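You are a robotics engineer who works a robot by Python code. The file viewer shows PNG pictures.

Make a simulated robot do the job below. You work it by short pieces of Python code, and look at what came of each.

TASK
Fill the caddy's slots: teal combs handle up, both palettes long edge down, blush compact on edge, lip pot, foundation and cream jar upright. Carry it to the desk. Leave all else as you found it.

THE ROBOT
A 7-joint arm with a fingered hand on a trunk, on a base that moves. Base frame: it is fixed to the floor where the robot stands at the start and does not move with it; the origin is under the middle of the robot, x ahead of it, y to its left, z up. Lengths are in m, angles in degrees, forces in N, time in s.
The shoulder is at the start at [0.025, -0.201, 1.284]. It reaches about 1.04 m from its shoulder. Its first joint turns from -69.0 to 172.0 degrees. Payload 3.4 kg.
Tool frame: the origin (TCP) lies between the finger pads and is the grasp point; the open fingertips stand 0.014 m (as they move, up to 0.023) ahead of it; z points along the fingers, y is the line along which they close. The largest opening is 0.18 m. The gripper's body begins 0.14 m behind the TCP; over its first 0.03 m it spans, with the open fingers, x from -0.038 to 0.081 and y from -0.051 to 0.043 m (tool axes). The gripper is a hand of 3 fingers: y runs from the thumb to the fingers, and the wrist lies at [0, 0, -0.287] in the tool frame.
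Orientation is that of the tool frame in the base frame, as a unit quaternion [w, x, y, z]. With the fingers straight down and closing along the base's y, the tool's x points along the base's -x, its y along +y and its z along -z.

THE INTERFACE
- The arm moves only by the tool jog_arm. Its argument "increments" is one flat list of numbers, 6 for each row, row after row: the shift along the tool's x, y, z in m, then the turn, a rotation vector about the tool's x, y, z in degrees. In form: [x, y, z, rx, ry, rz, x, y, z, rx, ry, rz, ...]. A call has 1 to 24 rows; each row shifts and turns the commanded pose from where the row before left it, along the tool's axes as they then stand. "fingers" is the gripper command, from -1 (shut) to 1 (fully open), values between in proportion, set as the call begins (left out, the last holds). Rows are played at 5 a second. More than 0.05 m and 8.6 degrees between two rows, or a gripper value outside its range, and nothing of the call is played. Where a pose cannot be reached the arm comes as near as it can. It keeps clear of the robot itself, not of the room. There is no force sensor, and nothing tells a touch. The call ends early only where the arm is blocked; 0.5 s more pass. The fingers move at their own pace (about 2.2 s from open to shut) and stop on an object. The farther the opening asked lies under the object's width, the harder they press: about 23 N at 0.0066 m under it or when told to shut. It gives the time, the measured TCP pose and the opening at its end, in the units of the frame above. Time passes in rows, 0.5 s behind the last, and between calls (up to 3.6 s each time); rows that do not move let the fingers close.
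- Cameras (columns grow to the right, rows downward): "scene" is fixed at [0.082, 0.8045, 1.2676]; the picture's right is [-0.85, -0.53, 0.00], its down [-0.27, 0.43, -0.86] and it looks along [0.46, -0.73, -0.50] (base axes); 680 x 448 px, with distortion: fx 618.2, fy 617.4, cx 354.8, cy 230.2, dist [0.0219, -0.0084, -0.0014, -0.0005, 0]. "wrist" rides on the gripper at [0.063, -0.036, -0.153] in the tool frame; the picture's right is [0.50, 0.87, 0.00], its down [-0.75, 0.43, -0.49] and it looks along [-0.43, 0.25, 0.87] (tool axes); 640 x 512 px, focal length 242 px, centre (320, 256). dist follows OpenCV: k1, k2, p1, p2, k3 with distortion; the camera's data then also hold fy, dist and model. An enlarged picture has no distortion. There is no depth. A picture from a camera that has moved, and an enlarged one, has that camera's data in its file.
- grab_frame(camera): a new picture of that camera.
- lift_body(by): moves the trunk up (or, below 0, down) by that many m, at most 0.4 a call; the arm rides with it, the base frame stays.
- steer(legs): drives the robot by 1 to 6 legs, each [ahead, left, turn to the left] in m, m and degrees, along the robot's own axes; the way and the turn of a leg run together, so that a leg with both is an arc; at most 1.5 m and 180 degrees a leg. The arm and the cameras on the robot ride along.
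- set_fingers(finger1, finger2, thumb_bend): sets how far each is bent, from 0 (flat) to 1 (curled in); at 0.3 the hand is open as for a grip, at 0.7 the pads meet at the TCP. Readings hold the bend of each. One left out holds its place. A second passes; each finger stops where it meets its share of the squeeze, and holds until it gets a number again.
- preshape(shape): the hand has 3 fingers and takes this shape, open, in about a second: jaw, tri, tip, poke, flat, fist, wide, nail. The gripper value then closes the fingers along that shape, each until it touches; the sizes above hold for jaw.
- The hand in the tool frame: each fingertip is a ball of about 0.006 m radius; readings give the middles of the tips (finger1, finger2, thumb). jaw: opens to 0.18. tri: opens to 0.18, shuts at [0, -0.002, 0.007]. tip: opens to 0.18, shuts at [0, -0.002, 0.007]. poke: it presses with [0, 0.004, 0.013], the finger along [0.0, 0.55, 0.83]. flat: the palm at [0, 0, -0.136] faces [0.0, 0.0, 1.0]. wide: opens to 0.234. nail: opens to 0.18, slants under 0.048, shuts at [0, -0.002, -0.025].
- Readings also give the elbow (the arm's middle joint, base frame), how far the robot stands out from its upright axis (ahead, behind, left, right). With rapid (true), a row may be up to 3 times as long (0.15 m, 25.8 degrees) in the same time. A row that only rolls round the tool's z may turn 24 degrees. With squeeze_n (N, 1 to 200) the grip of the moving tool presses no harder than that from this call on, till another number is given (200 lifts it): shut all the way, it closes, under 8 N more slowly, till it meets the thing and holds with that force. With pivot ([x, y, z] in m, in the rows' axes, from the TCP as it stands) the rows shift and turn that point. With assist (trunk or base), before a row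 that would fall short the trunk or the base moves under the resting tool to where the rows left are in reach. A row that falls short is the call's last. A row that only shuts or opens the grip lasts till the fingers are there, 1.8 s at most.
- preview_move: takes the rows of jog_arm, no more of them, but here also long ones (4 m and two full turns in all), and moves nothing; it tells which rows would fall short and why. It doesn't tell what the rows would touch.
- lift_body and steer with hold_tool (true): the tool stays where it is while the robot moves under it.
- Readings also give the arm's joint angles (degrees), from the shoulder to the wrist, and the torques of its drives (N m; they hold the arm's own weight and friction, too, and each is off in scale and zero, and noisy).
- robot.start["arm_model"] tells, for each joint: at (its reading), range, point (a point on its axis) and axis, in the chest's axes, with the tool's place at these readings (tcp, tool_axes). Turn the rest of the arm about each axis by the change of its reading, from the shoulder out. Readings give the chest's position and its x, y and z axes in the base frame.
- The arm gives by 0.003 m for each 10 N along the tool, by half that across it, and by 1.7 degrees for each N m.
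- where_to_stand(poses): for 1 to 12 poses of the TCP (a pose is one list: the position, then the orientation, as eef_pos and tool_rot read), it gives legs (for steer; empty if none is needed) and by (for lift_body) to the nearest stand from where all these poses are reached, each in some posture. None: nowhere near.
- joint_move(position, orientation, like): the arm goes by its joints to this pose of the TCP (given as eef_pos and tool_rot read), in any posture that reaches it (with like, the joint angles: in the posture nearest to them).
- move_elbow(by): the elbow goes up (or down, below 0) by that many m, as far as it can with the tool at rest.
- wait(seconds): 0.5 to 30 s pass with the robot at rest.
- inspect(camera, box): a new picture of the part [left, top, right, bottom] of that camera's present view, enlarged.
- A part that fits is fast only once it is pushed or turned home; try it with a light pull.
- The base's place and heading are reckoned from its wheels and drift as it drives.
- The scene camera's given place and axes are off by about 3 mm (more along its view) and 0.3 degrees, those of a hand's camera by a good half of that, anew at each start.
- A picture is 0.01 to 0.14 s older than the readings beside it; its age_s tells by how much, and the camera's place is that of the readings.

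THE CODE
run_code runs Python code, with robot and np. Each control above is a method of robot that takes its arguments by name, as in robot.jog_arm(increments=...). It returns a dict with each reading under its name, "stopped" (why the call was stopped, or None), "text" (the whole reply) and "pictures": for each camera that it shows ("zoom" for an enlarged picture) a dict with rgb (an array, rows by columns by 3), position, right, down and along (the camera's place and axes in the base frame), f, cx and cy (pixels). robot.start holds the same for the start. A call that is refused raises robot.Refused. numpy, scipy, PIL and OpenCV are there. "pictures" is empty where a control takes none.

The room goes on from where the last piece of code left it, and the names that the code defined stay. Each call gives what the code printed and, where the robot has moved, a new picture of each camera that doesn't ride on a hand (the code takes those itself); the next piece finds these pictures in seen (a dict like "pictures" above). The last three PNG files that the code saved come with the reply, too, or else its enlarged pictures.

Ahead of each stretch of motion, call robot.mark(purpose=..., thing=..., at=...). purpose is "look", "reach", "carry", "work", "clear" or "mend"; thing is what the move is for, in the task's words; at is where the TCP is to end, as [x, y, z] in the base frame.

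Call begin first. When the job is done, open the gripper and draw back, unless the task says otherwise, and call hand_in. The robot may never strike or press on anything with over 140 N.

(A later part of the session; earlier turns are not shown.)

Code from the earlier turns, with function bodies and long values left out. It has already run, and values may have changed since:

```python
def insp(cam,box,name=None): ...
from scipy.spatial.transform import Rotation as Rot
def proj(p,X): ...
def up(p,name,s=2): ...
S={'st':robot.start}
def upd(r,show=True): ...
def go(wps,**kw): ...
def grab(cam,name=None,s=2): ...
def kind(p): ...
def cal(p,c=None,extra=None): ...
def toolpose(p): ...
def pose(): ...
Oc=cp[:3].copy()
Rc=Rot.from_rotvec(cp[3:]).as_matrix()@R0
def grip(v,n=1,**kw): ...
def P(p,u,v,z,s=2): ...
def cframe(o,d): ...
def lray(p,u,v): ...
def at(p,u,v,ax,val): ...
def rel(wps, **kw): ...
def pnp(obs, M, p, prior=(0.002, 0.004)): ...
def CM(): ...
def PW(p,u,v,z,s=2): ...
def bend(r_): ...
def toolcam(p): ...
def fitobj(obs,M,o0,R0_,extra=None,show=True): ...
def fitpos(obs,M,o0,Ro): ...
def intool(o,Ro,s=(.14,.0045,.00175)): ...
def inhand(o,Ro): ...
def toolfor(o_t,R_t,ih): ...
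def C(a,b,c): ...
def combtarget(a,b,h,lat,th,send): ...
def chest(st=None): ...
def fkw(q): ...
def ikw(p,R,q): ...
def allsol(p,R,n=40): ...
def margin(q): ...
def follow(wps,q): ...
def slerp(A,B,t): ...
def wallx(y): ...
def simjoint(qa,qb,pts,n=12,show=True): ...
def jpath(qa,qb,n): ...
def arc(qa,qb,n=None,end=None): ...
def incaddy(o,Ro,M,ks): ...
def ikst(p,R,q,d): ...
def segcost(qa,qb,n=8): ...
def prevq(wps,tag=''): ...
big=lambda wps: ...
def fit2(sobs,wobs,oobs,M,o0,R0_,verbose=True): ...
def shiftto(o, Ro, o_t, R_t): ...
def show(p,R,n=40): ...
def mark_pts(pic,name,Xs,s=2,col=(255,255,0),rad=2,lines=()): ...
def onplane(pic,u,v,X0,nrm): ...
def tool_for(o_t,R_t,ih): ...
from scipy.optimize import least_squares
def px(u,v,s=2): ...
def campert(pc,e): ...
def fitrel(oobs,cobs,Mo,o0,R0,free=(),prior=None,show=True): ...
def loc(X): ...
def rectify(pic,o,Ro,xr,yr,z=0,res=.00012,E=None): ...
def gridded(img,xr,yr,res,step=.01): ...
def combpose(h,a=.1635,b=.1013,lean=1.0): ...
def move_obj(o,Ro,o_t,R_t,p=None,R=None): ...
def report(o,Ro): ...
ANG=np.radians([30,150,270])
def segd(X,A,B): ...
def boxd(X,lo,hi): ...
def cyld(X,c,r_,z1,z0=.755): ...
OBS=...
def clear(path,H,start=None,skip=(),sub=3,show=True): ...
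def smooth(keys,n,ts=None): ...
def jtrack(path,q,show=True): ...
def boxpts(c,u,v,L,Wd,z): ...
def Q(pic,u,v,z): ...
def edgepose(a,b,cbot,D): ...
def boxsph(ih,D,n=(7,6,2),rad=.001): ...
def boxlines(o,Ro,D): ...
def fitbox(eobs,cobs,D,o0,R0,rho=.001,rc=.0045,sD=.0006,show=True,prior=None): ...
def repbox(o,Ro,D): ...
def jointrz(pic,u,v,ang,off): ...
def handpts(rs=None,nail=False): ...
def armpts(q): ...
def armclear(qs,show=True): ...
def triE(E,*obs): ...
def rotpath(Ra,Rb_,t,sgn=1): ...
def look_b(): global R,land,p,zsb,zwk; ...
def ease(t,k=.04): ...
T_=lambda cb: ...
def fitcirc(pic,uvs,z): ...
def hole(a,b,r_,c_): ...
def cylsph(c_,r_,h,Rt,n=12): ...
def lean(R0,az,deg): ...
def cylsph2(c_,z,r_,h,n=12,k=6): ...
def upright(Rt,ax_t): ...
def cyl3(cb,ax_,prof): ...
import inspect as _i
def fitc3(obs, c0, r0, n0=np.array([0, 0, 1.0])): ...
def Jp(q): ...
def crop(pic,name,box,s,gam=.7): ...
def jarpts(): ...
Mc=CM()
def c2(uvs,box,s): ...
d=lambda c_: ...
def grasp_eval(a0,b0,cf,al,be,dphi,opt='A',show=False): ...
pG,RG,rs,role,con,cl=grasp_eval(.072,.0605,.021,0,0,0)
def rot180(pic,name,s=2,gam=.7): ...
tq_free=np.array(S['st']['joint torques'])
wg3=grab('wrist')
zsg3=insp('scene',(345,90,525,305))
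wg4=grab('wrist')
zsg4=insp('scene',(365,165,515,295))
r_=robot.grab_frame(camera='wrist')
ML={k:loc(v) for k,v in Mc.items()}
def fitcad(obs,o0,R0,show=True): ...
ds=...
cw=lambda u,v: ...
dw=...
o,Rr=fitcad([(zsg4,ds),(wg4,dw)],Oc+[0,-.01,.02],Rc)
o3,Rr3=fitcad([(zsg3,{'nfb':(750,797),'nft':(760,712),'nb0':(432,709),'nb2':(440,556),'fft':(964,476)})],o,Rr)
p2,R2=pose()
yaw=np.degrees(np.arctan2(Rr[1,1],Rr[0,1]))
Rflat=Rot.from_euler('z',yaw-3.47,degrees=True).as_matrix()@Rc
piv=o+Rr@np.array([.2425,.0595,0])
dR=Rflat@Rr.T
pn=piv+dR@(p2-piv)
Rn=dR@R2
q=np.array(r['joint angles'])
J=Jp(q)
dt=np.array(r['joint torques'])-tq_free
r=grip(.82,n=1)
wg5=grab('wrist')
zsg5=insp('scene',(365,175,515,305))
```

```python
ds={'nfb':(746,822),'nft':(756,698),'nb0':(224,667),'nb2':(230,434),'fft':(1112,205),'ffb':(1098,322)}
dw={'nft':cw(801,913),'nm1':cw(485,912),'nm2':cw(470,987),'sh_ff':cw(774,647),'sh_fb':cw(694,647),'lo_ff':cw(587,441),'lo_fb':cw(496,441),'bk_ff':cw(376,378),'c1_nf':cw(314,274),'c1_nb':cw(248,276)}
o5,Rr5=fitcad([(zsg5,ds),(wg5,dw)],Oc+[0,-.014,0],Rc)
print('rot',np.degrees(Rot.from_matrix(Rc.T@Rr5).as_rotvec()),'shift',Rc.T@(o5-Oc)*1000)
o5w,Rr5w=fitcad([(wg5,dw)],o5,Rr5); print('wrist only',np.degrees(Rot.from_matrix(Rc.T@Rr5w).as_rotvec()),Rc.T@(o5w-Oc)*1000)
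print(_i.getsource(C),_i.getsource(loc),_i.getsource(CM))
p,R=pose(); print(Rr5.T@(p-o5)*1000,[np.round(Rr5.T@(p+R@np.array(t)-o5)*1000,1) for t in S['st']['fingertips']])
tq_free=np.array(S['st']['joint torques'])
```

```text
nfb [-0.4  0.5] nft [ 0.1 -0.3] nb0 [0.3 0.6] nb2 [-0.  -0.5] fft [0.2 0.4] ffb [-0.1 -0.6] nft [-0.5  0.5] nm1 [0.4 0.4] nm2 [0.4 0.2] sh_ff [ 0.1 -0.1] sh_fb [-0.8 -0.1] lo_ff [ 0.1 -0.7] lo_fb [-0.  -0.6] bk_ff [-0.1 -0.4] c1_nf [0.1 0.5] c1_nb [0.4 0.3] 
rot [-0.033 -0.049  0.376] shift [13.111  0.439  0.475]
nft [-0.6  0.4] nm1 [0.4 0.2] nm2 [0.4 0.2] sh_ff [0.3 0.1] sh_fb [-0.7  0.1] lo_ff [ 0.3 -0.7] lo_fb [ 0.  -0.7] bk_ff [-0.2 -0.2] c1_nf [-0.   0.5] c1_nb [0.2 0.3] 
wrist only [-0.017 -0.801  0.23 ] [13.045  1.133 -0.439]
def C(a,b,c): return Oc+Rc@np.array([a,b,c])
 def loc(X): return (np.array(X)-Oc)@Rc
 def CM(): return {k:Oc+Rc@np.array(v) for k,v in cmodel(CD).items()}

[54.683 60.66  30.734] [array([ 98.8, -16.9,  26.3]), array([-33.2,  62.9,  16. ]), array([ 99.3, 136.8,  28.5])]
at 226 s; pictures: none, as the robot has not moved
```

```python
Oc_old,Rc_old=Oc.copy(),Rc.copy()
Oc=Oc_old+Rc_old@np.array([.0131,.0005,0]); Rc=Rot.from_euler('z',.35,degrees=True).as_matrix()@Rc_old; Mc=CM()
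cF=C(.1415,.0575,0)[:2]; cCap=C(.1455,.056,0)[:2]
OBS['cream']=lambda X:cyld(X,C(.2037,.0396,0)[:2],.03,Oc[2]+.061)
OBS['lip']=lambda X:cyld(X,C(.0969,.0257,0)[:2],.02,Oc[2]+.045)
OBS['tail']=lambda X:boxd(X,[.198,.097,.05],[.236,.108,.222])
for args in [(.0785,.0605,.018,0,2.5,-.35),(.0785,.0615,.018,0,2.5,-.35),(.0785,.0615,.018,1,3,-.35),(.083,.0615,.018,0,2.5,-.35),(.088,.0615,.018,0,2.5,-.35)]:
    p_,R_,rs,role,con,cl=grasp_eval(*args[:5],.35)
    print(args,np.round(rs,4),{k:np.round(v*1000).astype(int).tolist() for k,v in con.items()},{k:round(v*1000) for k,v in cl.items() if v<.025})
# where the PIP hubs really are: overlay the hand model on the pictures
p,R=pose(); rs_=[np.hypot(*t[:2]) for t in S['st']['fingertips']]; H=handpts(rs_); X=p+H[:,:3]@R.T
zz=insp('scene',(355,100,525,305)); mark_pts(zz,'z0.png',list(X)); mark_pts(wg5,'w0.png',list(X[:54]))
```

```text
(0.0785, 0.0605, 0.018, 0, 2.5, -0.35) [0.076 0.084 0.074] {'front': [117, -6, 18], 'end': [-5, 60, 13], 'back': [115, 124, 18]} {'pink': 0, 'wide': 16, 'navy': 11, 'lip': 10}
(0.0785, 0.0615, 0.018, 0, 2.5, -0.35) [0.077 0.084 0.073] {'front': [117, -6, 18], 'end': [-5, 61, 13], 'back': [115, 124, 18]} {'pink': 1, 'wide': 15, 'navy': 11, 'lip': 11}
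(0.0785, 0.0615, 0.018, 1, 3, -0.35) [0.077 0.084 0.073] {'front': [117, -6, 18], 'end': [-5, 61, 13], 'back': [115, 124, 20]} {'pink': 2, 'wide': 18, 'navy': 11, 'lip': 11}
(0.083, 0.0615, 0.018, 0, 2.5, -0.35) [0.077 0.089 0.073] {'front': [122, -6, 18], 'end': [-6, 61, 12], 'back': [119, 124, 18]} {'pink': 1, 'wide': 15, 'navy': 10, 'lip': 13}
(0.088, 0.0615, 0.018, 0, 2.5, -0.35) [0.077 0.094 0.073] {'front': [127, -6, 18], 'end': [-5, 61, 12], 'back': [124, 124, 18]} {'pink': 1, 'wide': 13, 'navy': 8, 'lip': 17}
at 226 s; pictures: z0.png, w0.png
```

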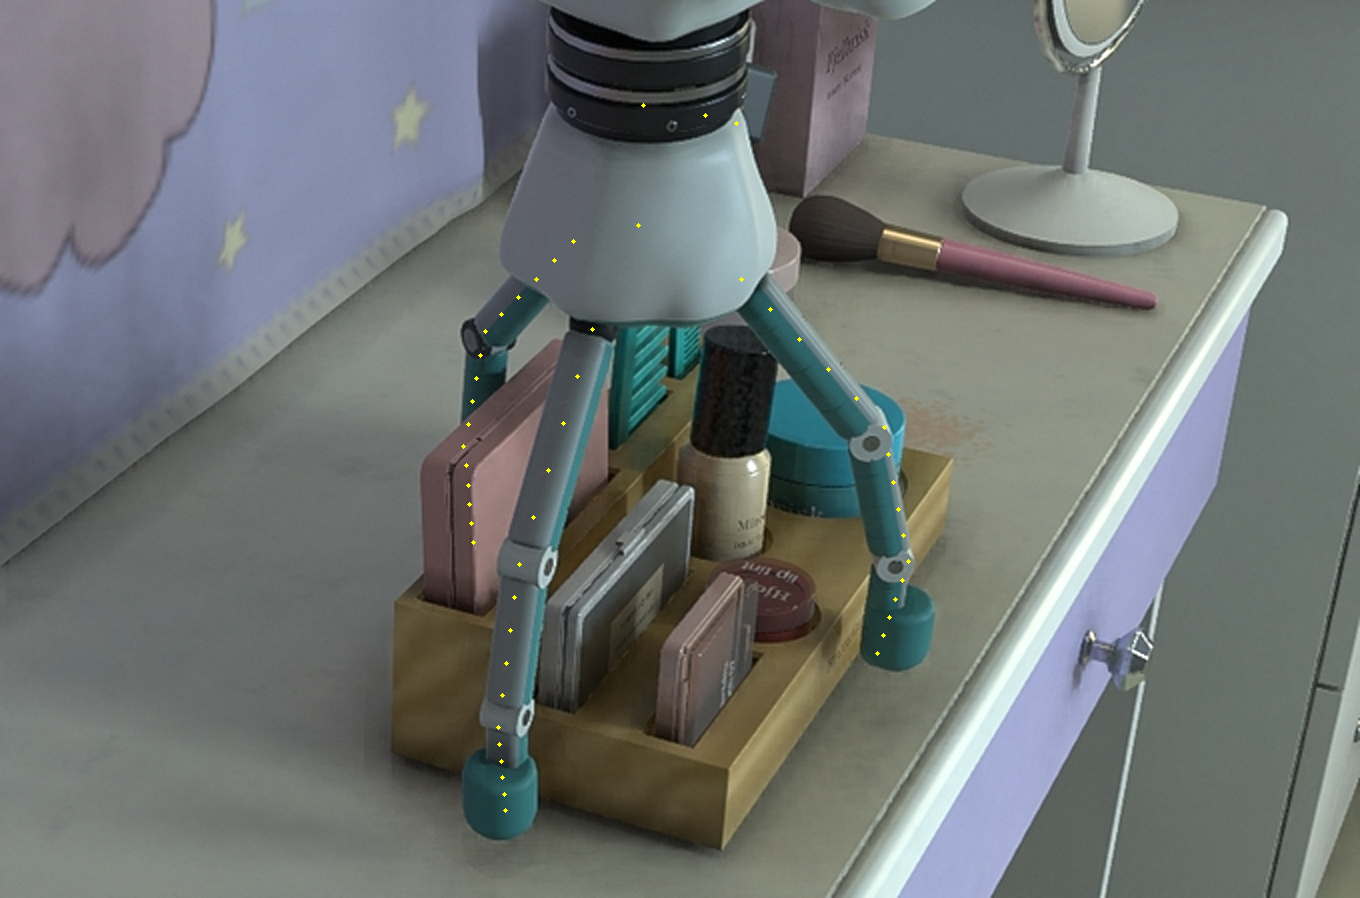

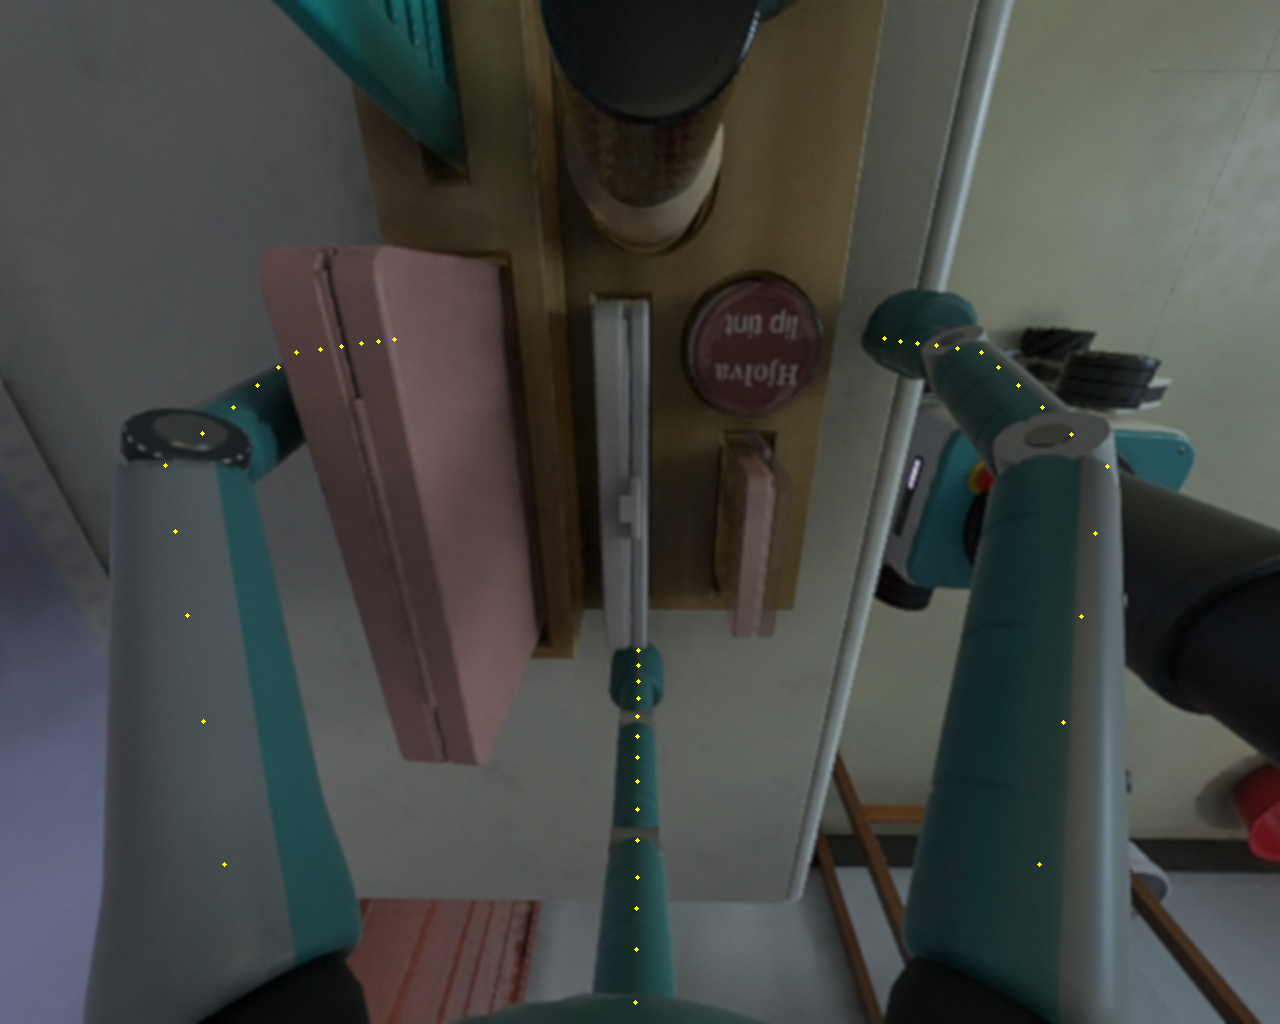

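```python
pG,RG,rs,role,con,cl=grasp_eval(.0795,.061,.019,0,2.5,.35); print(rs,con)
p,R=pose(); clear([(pG,RG)],handpts([.09]*3))
robot.mark(purpose='mend',thing='caddy',at=[float(x) for x in pG])
r=go([(p+(pG-p)*.75,slerp(R,RG,.75),.011,3),(pG,RG,.008,3)],fingers=.92)
tq_free=np.array(r['joint torques'])
p,R=pose(); print([np.round(loc(p+R@np.array(t))*1000,1) for t in r['fingertips']])
wg6=grab('wrist'); zsg6=insp('scene',(365,175,515,305))
tips=[p+R@np.array(t) for t in r['fingertips']]
mark_pts(wg6,'w0.png',tips+list(Mc.values())); mark_pts(zsg6,'z1.png',tips+list(Mc.values()))
```

```text
[np.float64(0.07678989722832726), np.float64(0.08508097532841849), np.float64(0.07332128249439293)] {'front': array([ 0.118, -0.005,  0.019]), 'end': array([-0.005,  0.061,  0.014]), 'back': array([0.116, 0.125, 0.019])}
{'front': (4, 0, 35), 'back': (13, 0, 53), 'tail': (36, 0, 58), 'wide': (15, 0, 58), 'table': (10, 0, 35), 'pink': (5, 0, 40), 'navy': (14, 0, 27), 'blush': (30, 0, 27), 'lip': (18, 0, 17), 'found': (43, 0, 3)}
t 226.8 stop None pos [0.4079, 0.0578, 0.7808] w 0.1727 bend [0.32, 0.31, 0.32] q [69.8, 46.5, -97.4, 111.2, 66.2, -77.1, -84.7]
  err mm [ 0.264 -0.846 -0.7  ] deg [0.051 0.021 0.129]
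[array([126.2, -19.8,  18.8]), array([-13.1,  61.9,  12.2]), array([126.3, 141.4,  18. ])]
at 227 s; pictures: scene, w0.png, z1.png
```

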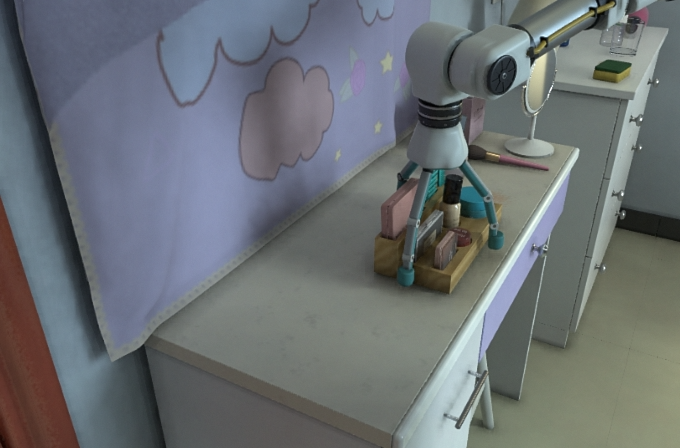

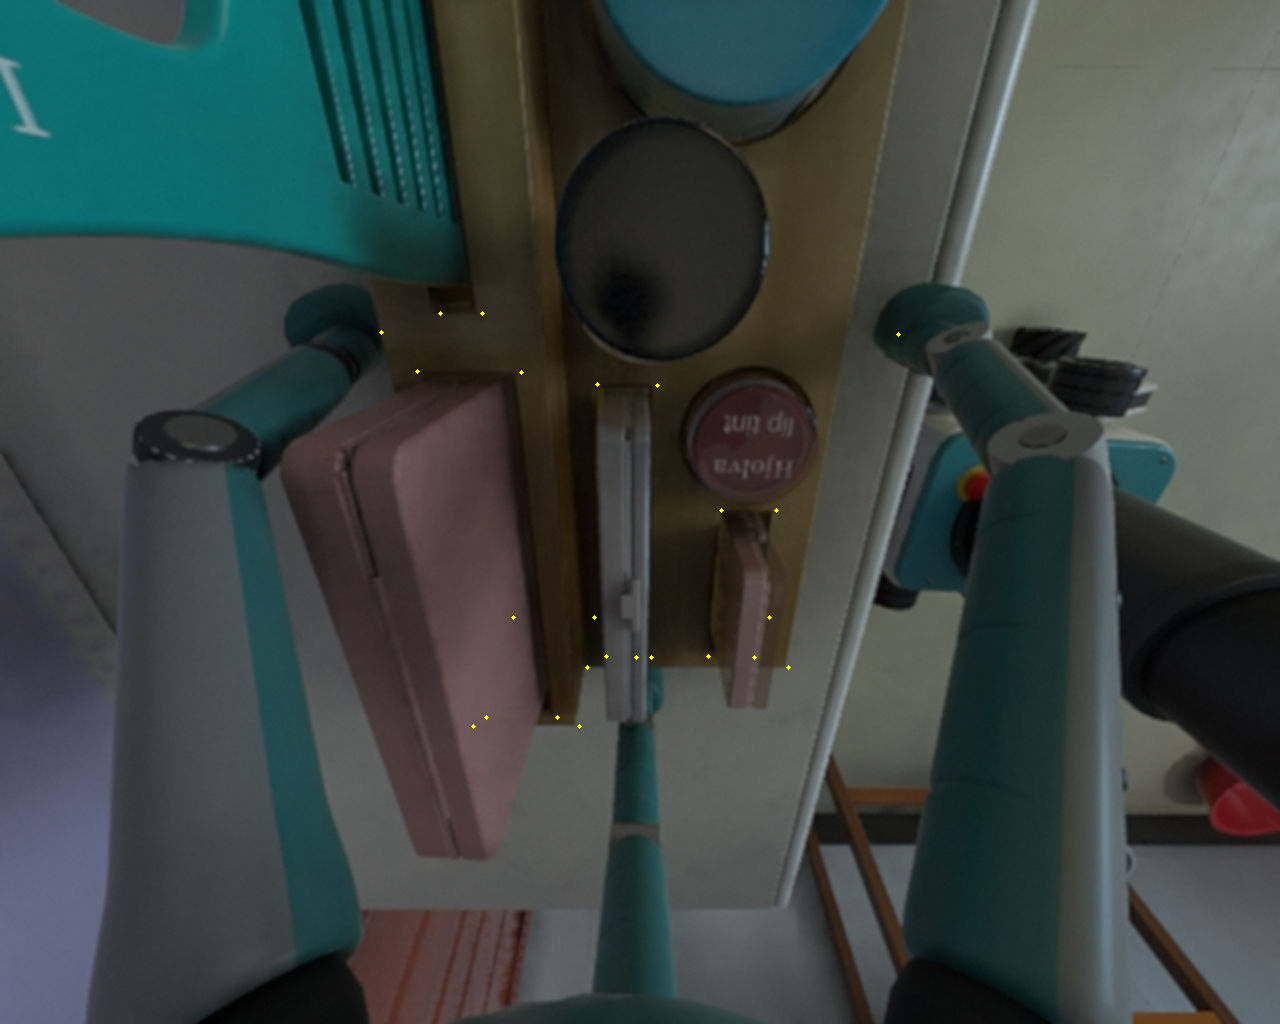

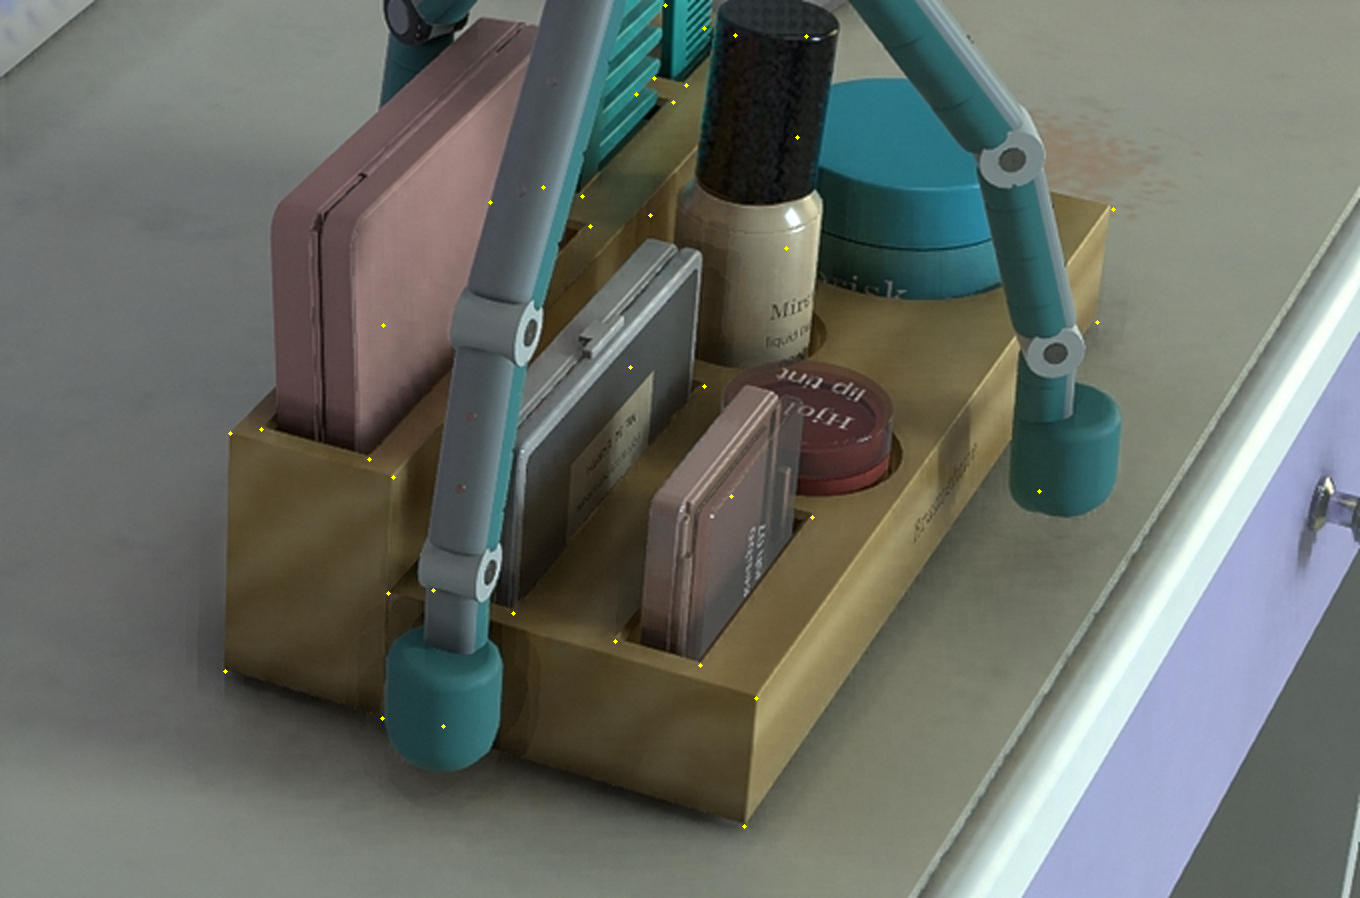

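```python
def status(r,tq):
    q=np.array(r['joint angles']); J=Jp(q); dt=np.array(r['joint torques'])-tq
    T=np.array(r['fingertips'])
    print('r',np.round(np.hypot(T[:,0],T[:,1])*1000,1),'lat',np.round((-T[:,0]*np.sin(ANG)+T[:,1]*np.cos(ANG))*1000,1),'z',np.round(T[:,2]*1000,1),'dt',np.round(dt,2),'F(a,b,c)',np.round(Rc.T@np.linalg.lstsq(J.T,dt,rcond=None)[0],1))
r=upd(robot.set_fingers(finger1=.445,thumb_bend=.455)); status(r,tq_free)
```

```text
t 228.2 stop None pos [0.41, 0.0551, 0.7798] w 0.1133 bend [0.39, 0.31, 0.42] q [69.8, 46.5, -97.3, 111.0, 66.2, -77.0, -85.0]
r [76.1 93.6 71. ] lat [2.  0.9 0.2] z [7.4 7.4 6.9] dt [-0.33 -1.7  -0.31  2.31  0.98 -0.01  0.08] F(a,b,c) [-2.6 -4.   3.2]
at 228 s; pictures: scene
```

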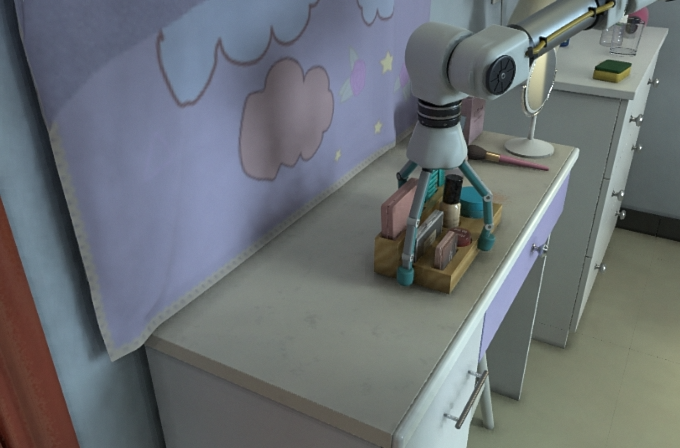

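```python
wg7=grab('wrist'); zsg7=insp('scene',(365,175,515,305))
p,R=pose(); tips=[p+R@np.array(t) for t in r['fingertips']]; print([np.round(loc(t)*1000,1) for t in tips])
mark_pts(wg7,'w0.png',tips+list(Mc.values())); mark_pts(zsg7,'z1.png',tips+list(Mc.values()))
print(r['text'])
```

```text
[array([117.9,  -5.2,  16.5]), array([-12.1,  62.2,  11. ]), array([116.8, 123.1,  16.8])]
t: 228.2
eef_pos: [0.41, 0.0551, 0.7798]
tool_rot: [-0.011, -0.53, 0.848, -0.018]
gripper_width: 0.1133
shape: fingers
bend: [0.39, 0.31, 0.42]
fingertips: [[0.0649, 0.0398, 0.0074], [-0.0815, 0.046, 0.0074], [0.0002, -0.071, 0.0069]]
joint angles: [69.8, 46.5, -97.3, 111.0, 66.2, -77.0, -85.0]
joint torques: [19.06, 1.38, 8.83, 4.65, 0.28, 0.01, 0.07]
elbow: [0.1939, -0.2079, 1.1714]
trunk travel left (down, up): [-0.39, 0.152]
robot x, y, heading: [-0.1011, 0.2455, 0.3]
stands out: [0.595, 0.273, 0.262, 0.536]
chest position: [-0.0922, 0.2422, 1.2824]
chest axes: [[0.9998, 0.0035, -0.0219], [-0.0034, 1.0, 0.0047], [0.022, -0.0047, 0.9997]]
at 228 s; pictures: w0.png, z1.png
```

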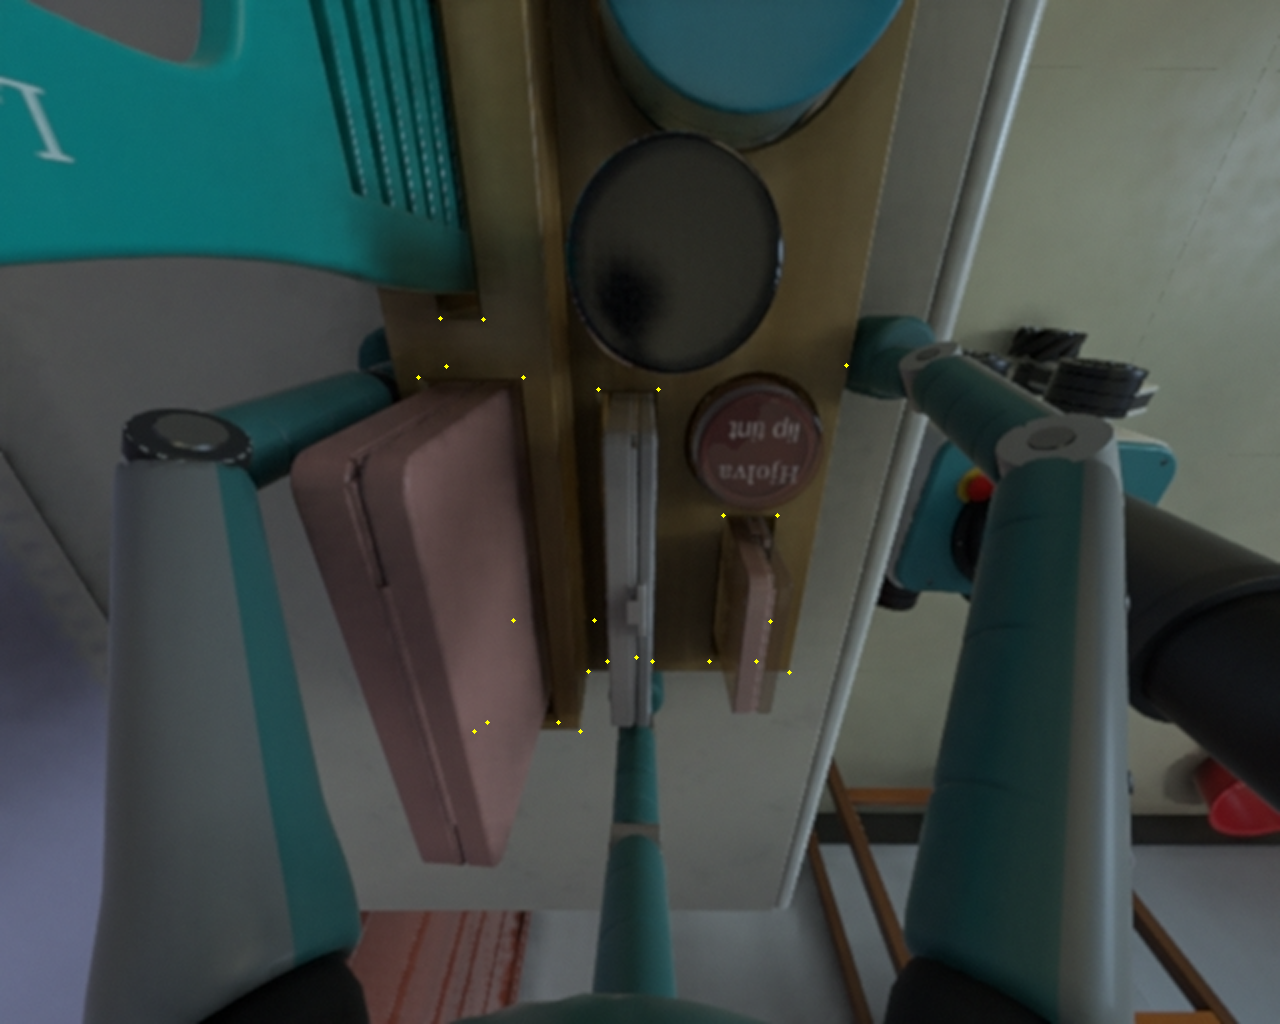

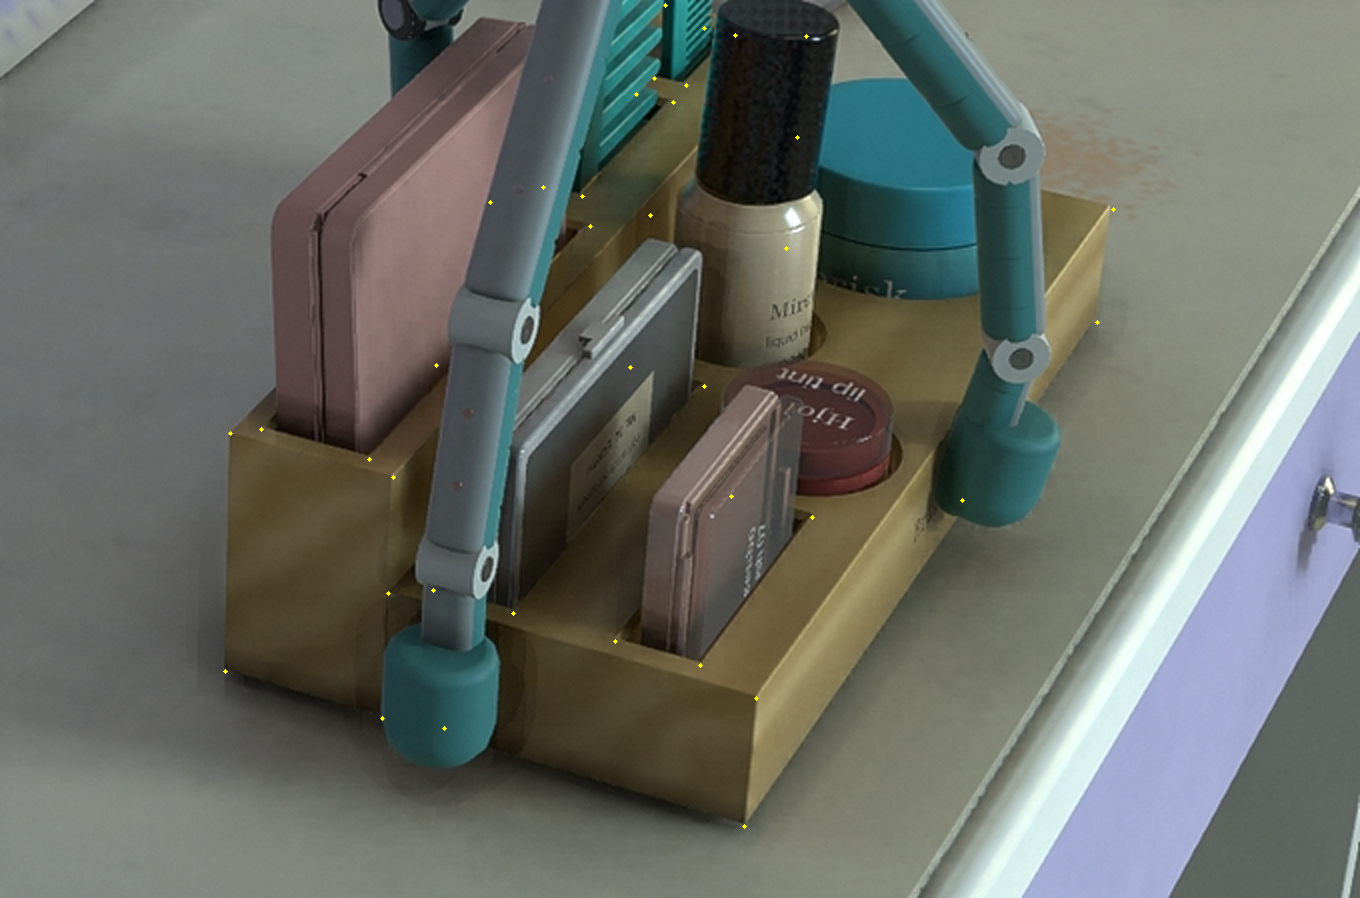

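```python
r=upd(robot.set_fingers(finger1=.445,thumb_bend=.455,finger2=.325)); status(r,tq_free)
wg8=grab('wrist'); zsg8=insp('scene',(365,175,515,305))
p,R=pose(); tips=[p+R@np.array(t) for t in r['fingertips']]; print([np.round(loc(t)*1000,1) for t in tips])
mark_pts(wg8,'w0.png',tips+list(Mc.values())); mark_pts(zsg8,'z1.png',tips+list(Mc.values()))
```

```text
t 229.1 stop None pos [0.4104, 0.0554, 0.7798] w 0.1125 bend [0.38, 0.32, 0.44] q [69.8, 46.5, -97.3, 111.0, 66.0, -76.9, -84.9]
r [78.5 91.9 66.3] lat [3.4 0.4 0.5] z [5.9 6.4 7.2] dt [-0.78 -1.18 -0.66  2.56  1.11 -0.15  0.14] F(a,b,c) [-2.  -5.3  3.6]
[array([118.1,  -7.3,  18.6]), array([-10.2,  62.3,  13. ]), array([115.1, 119.5,  17.3])]
at 229 s; pictures: scene, w0.png, z1.png
```

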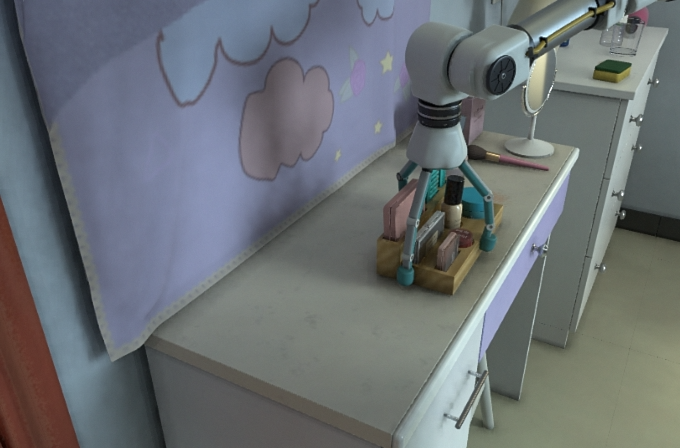

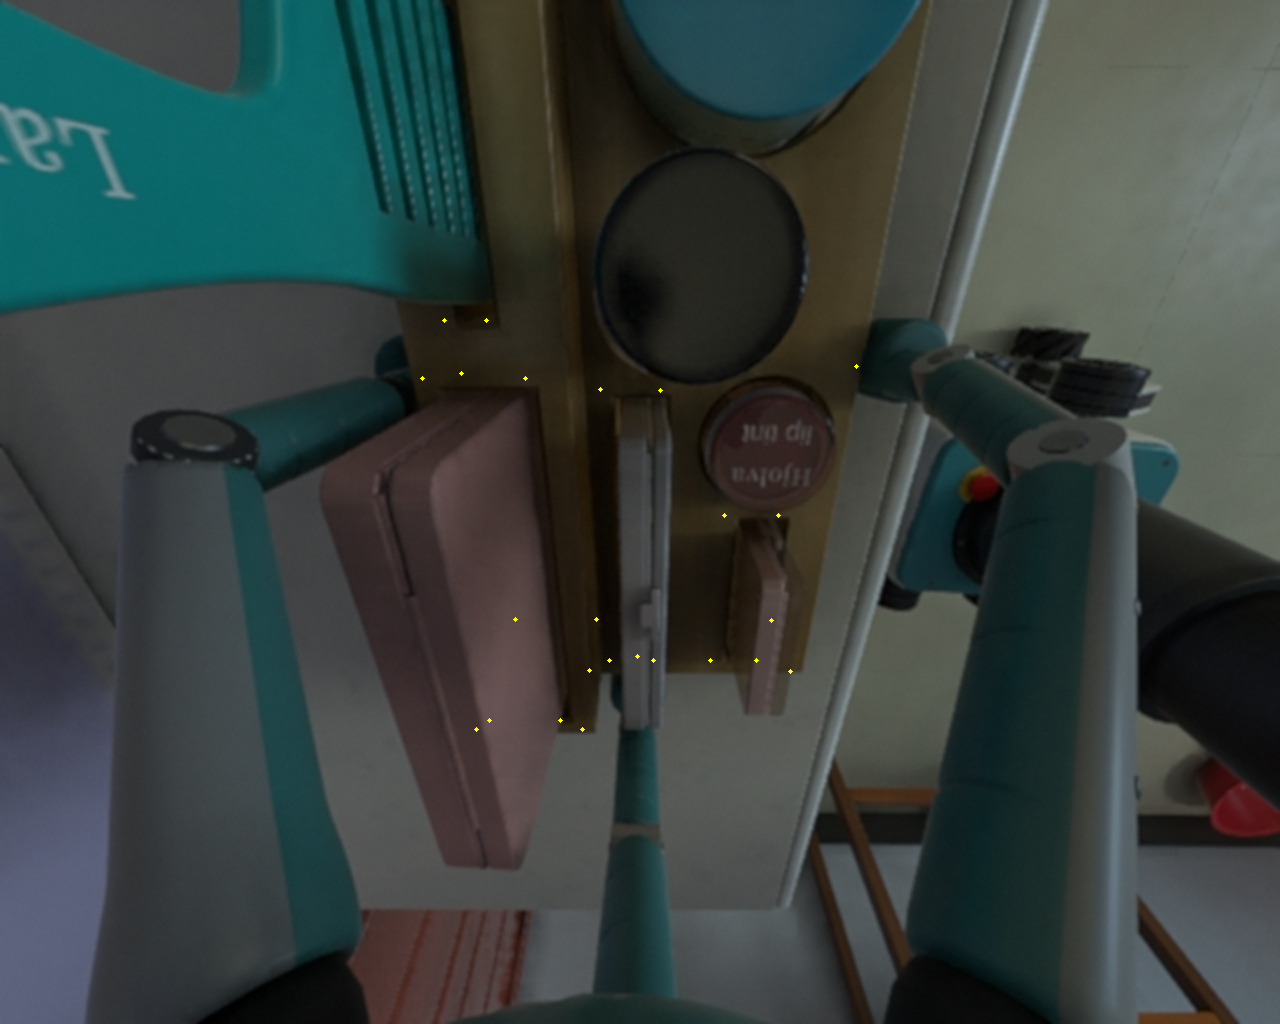

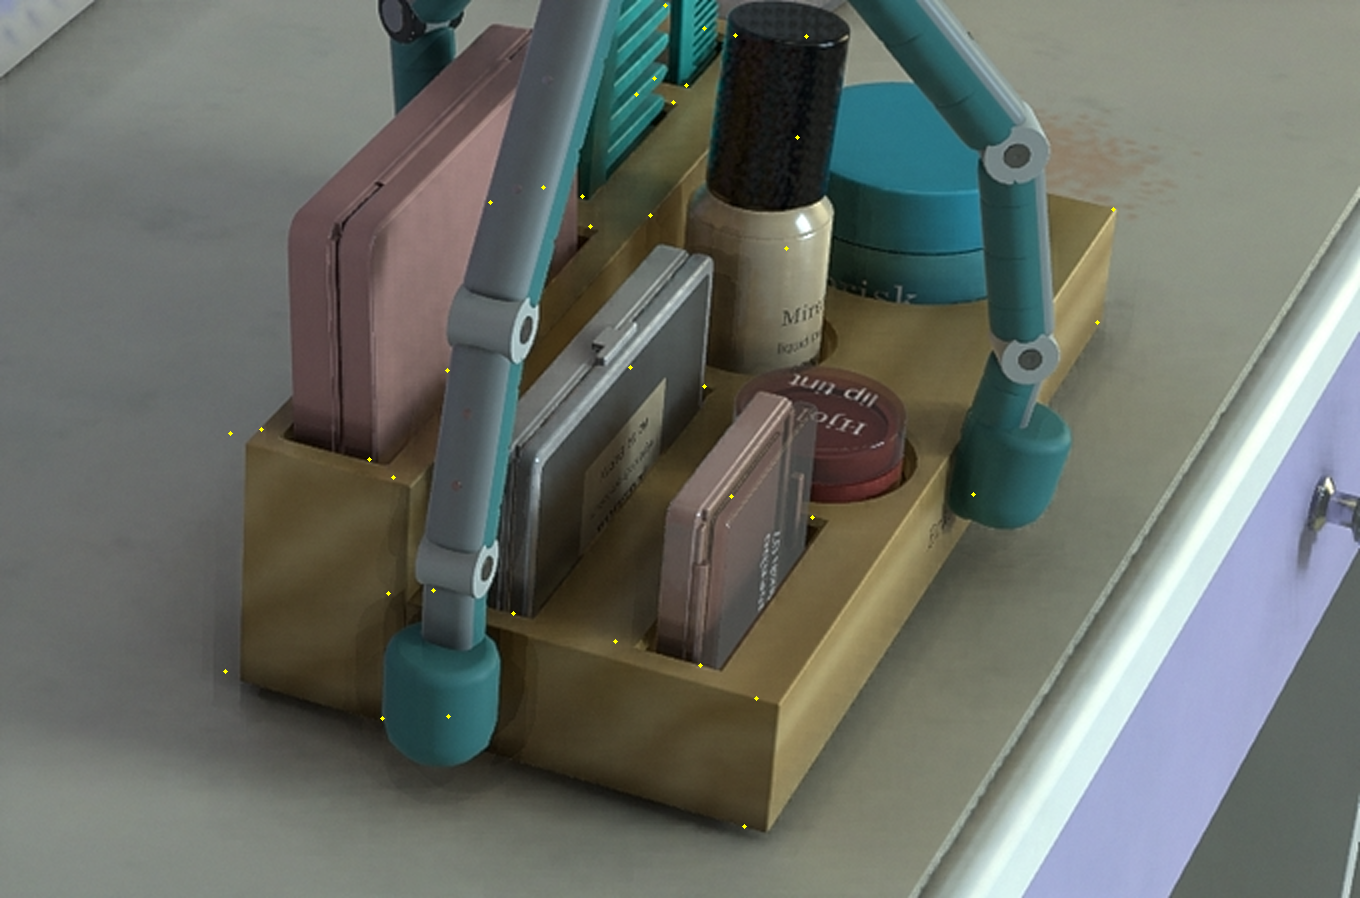

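```python
up(zsg8,'z1.png',2); crop(wg8,'w0.png',(130,0,480,400),3,.6)
```

```text
at 229 s; pictures: z1.png, w0.png
```

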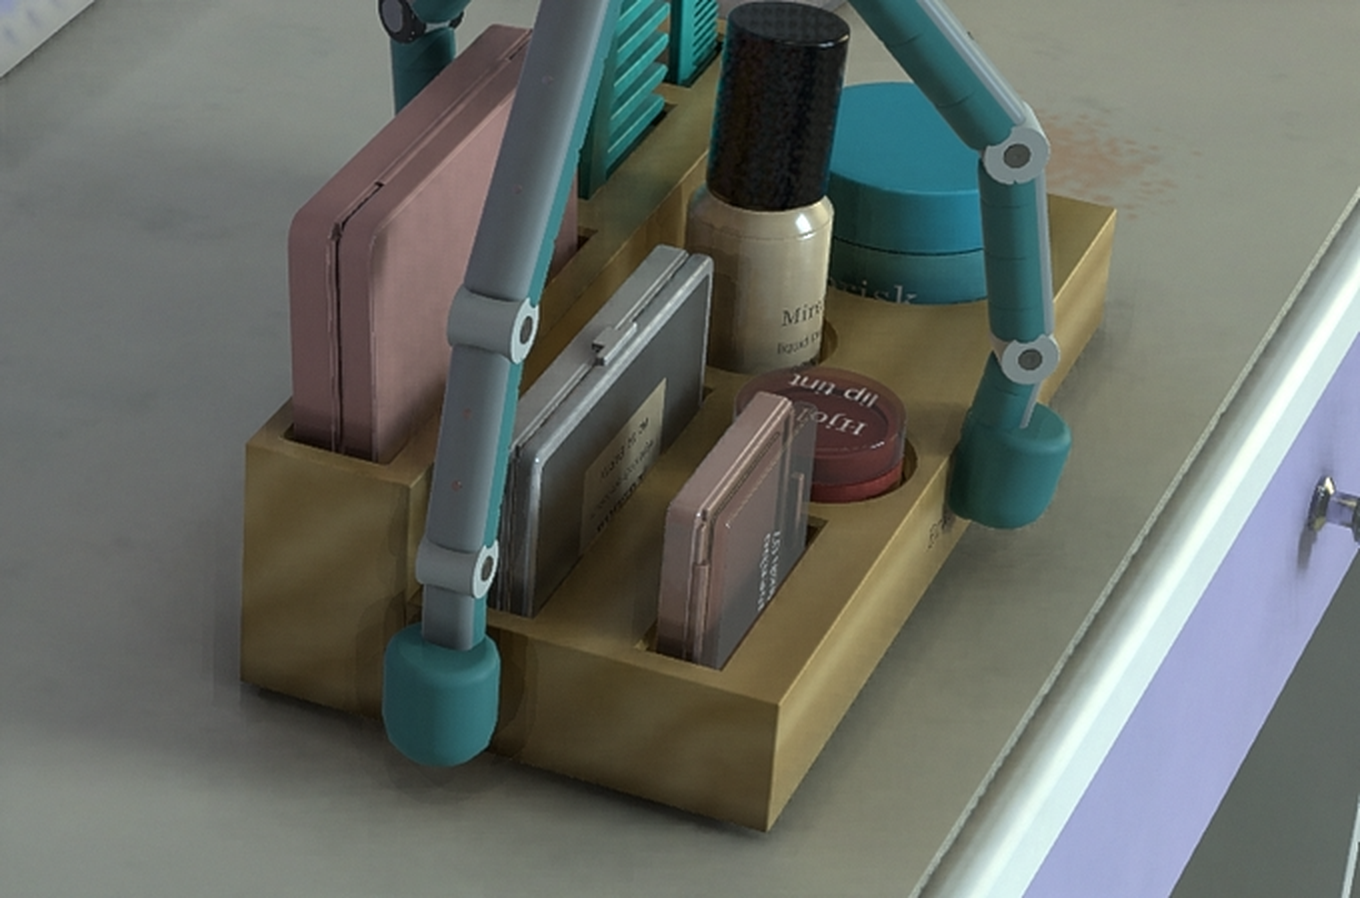

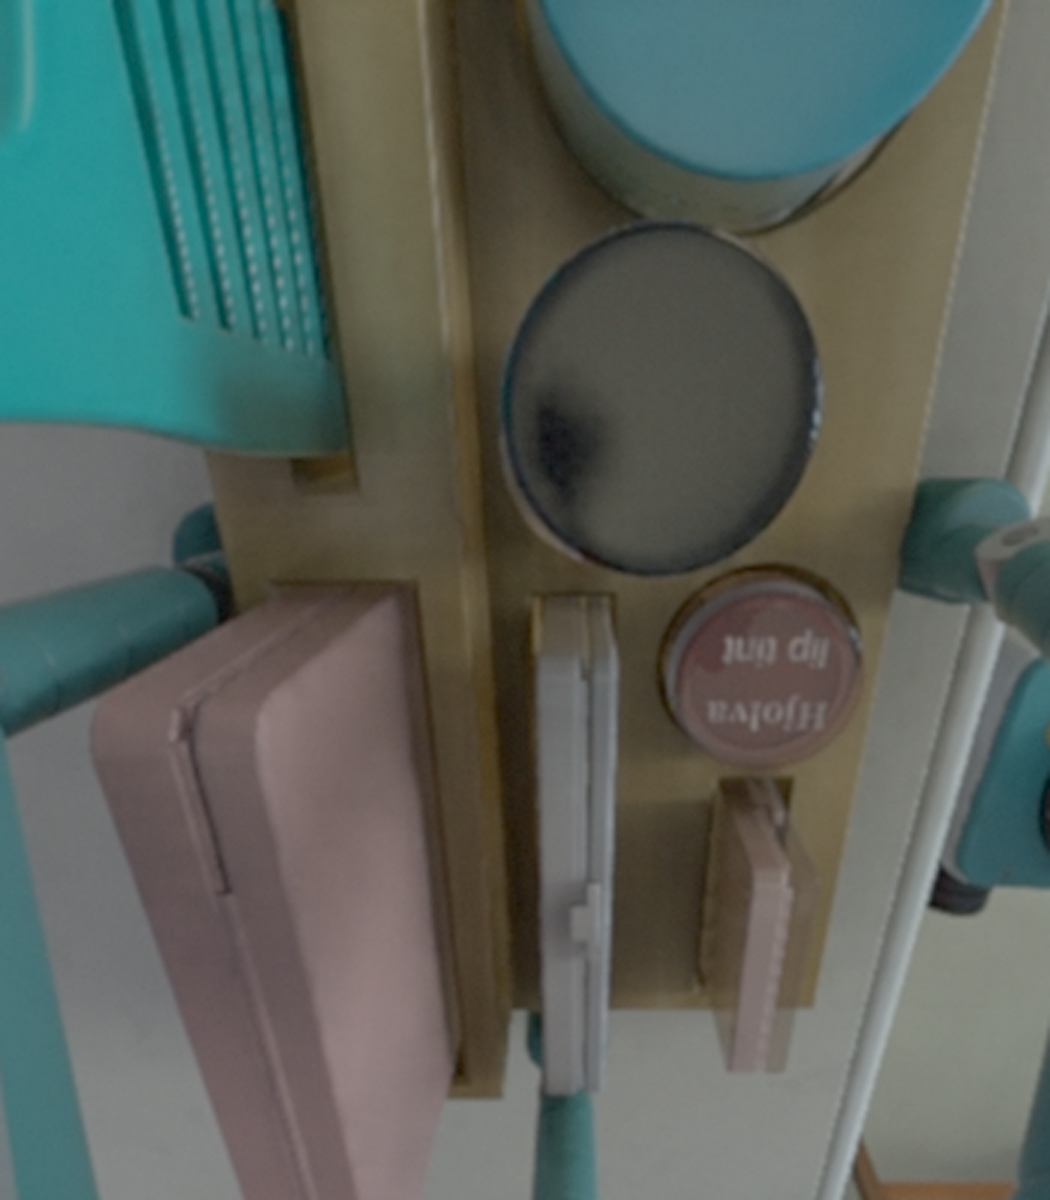

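```python
ds={'nfb':(768,831),'nft':(779,705),'nb0':(241,679),'nb2':(247,443),'nm2':(408,487),'fft':(1118,210),'ffb':(1103,327)}
dw8={'nft':cw(814,1008),'nm1':cw(511,1010),'nm2':cw(502,1100),'sh_ff':cw(795,777),'sh_fb':cw(718,777),'lo_ff':cw(617,592),'lo_fb':cw(530,594),'bk_ff':cw(419,580),'bk_fb':cw(268,581),'c1_nf':cw(358,492),'c1_nb':cw(296,493)}
o8,Rr8=fitcad([(zsg8,ds),(wg8,dw8)],Oc,Rc)
print('rot',np.degrees(Rot.from_matrix(Rc.T@Rr8).as_rotvec()),'shift',Rc.T@(o8-Oc)*1000)
o8w,Rr8w=fitcad([(wg8,dw8)],o8,Rr8); print('wrist only',np.degrees(Rot.from_matrix(Rc.T@Rr8w).as_rotvec()),Rc.T@(o8w-Oc)*1000)
p,R=toolpose(wg8)
for oo,RR in ((o8,Rr8),(o8w,Rr8w)): print([np.round(RR.T@(p+R@np.array(t)-oo)*1000,1) for t in r['fingertips']])
```

```text
nfb [-0.4  0.4] nft [-0.1 -0.2] nb0 [-0.   0.6] nb2 [-0.2 -0.2] nm2 [ 0.6 -0.3] fft [0.1 0.3] ffb [ 0.  -0.6] nft [-0.1  0.4] nm1 [0.4 0.1] nm2 [ 0.4 -0. ] sh_ff [ 0.2 -0.1] sh_fb [-0.9  0. ] lo_ff [ 0.1 -0. ] lo_fb [-0.5 -0.3] bk_ff [ 0.1 -0.2] bk_fb [-0.5 -0.2] c1_nf [0.5 0.2] c1_nb [0.3 0.1] 
rot [-0.149  0.127  0.795] shift [-0.797 -5.079  0.662]
nft [-0.2  0.3] nm1 [ 0.3 -0.1] nm2 [ 0.3 -0.1] sh_ff [0.4 0. ] sh_fb [-0.8  0.1] lo_ff [ 0.3 -0.1] lo_fb [-0.4 -0.4] bk_ff [ 0.1 -0.1] bk_fb [-0.7 -0.1] c1_nf [0.5 0.2] c1_nb [0.2 0.1] 
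wrist only [-0.11  -0.459  0.6  ] [-0.192 -4.857  0.448]
[array([118.8,  -4. ,  18.1]), array([-8.5, 67.5, 12.5]), array([117.5, 122.9,  17.2])]
[array([118.4,  -3.8,  17.1]), array([-9.2, 67.2, 12.7]), array([116.7, 123.1,  16.1])]
at 229 s; pictures: none, as the robot has not moved
```

```python
r=upd(robot.set_fingers(finger1=.445,thumb_bend=.455,finger2=.346)); status(r,tq_free)
wg9=grab('wrist')
p,R=toolpose(wg9); ihC=(R.T@(o8-p),R.T@Rr8)
robot.mark(purpose='carry',thing='caddy',at=[-.33,1.27,.79])
r=rel([((0,0,.003),None,.003),((0,0,.008),None,.005),((0,0,.022),None,.007)]); status(r,tq_free)
wg10=grab('wrist'); zsg10=insp('scene',(365,165,515,295))
p2,R2=toolpose(wg10); Mv=[p2+R2@(ihC[0]+ihC[1]@X) for X in ML.values()]
tips=[p2+R2@np.array(t) for t in r['fingertips']]
mark_pts(wg10,'w0.png',tips+Mv); mark_pts(zsg10,'z1.png',tips+Mv)
```

```text
t 230.0 stop None pos [0.4103, 0.0563, 0.7795] w 0.1125 bend [0.38, 0.34, 0.44] q [69.8, 46.5, -97.4, 111.1, 66.0, -77.0, -84.7]
r [79.  88.6 66.3] lat [ 2.8 -0.4  0.5] z [7.5 6.2 7.2] dt [-0.52 -1.38 -0.75  1.63  0.95 -0.43  0.09] F(a,b,c) [-1.7 -3.6  2.1]
t 231.7 stop None pos [0.4084, 0.0562, 0.8053] w 0.0943 bend [0.46, 0.34, 0.42] q [71.6, 47.2, -96.1, 113.1, 68.1, -79.6, -84.6]
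  err mm [-2.109 -1.6    3.466] deg [-0.216  0.159  0.154]
r [60.1 88.9 71.9] lat [-7.4  1.9  0.2] z [8.4 8.2 6.6] dt [-0.06 -1.52 -0.04  0.53 -0.25  0.43  0.11] F(a,b,c) [-2.1  0.9 -1.2]
at 232 s; pictures: scene, w0.png, z1.png
```

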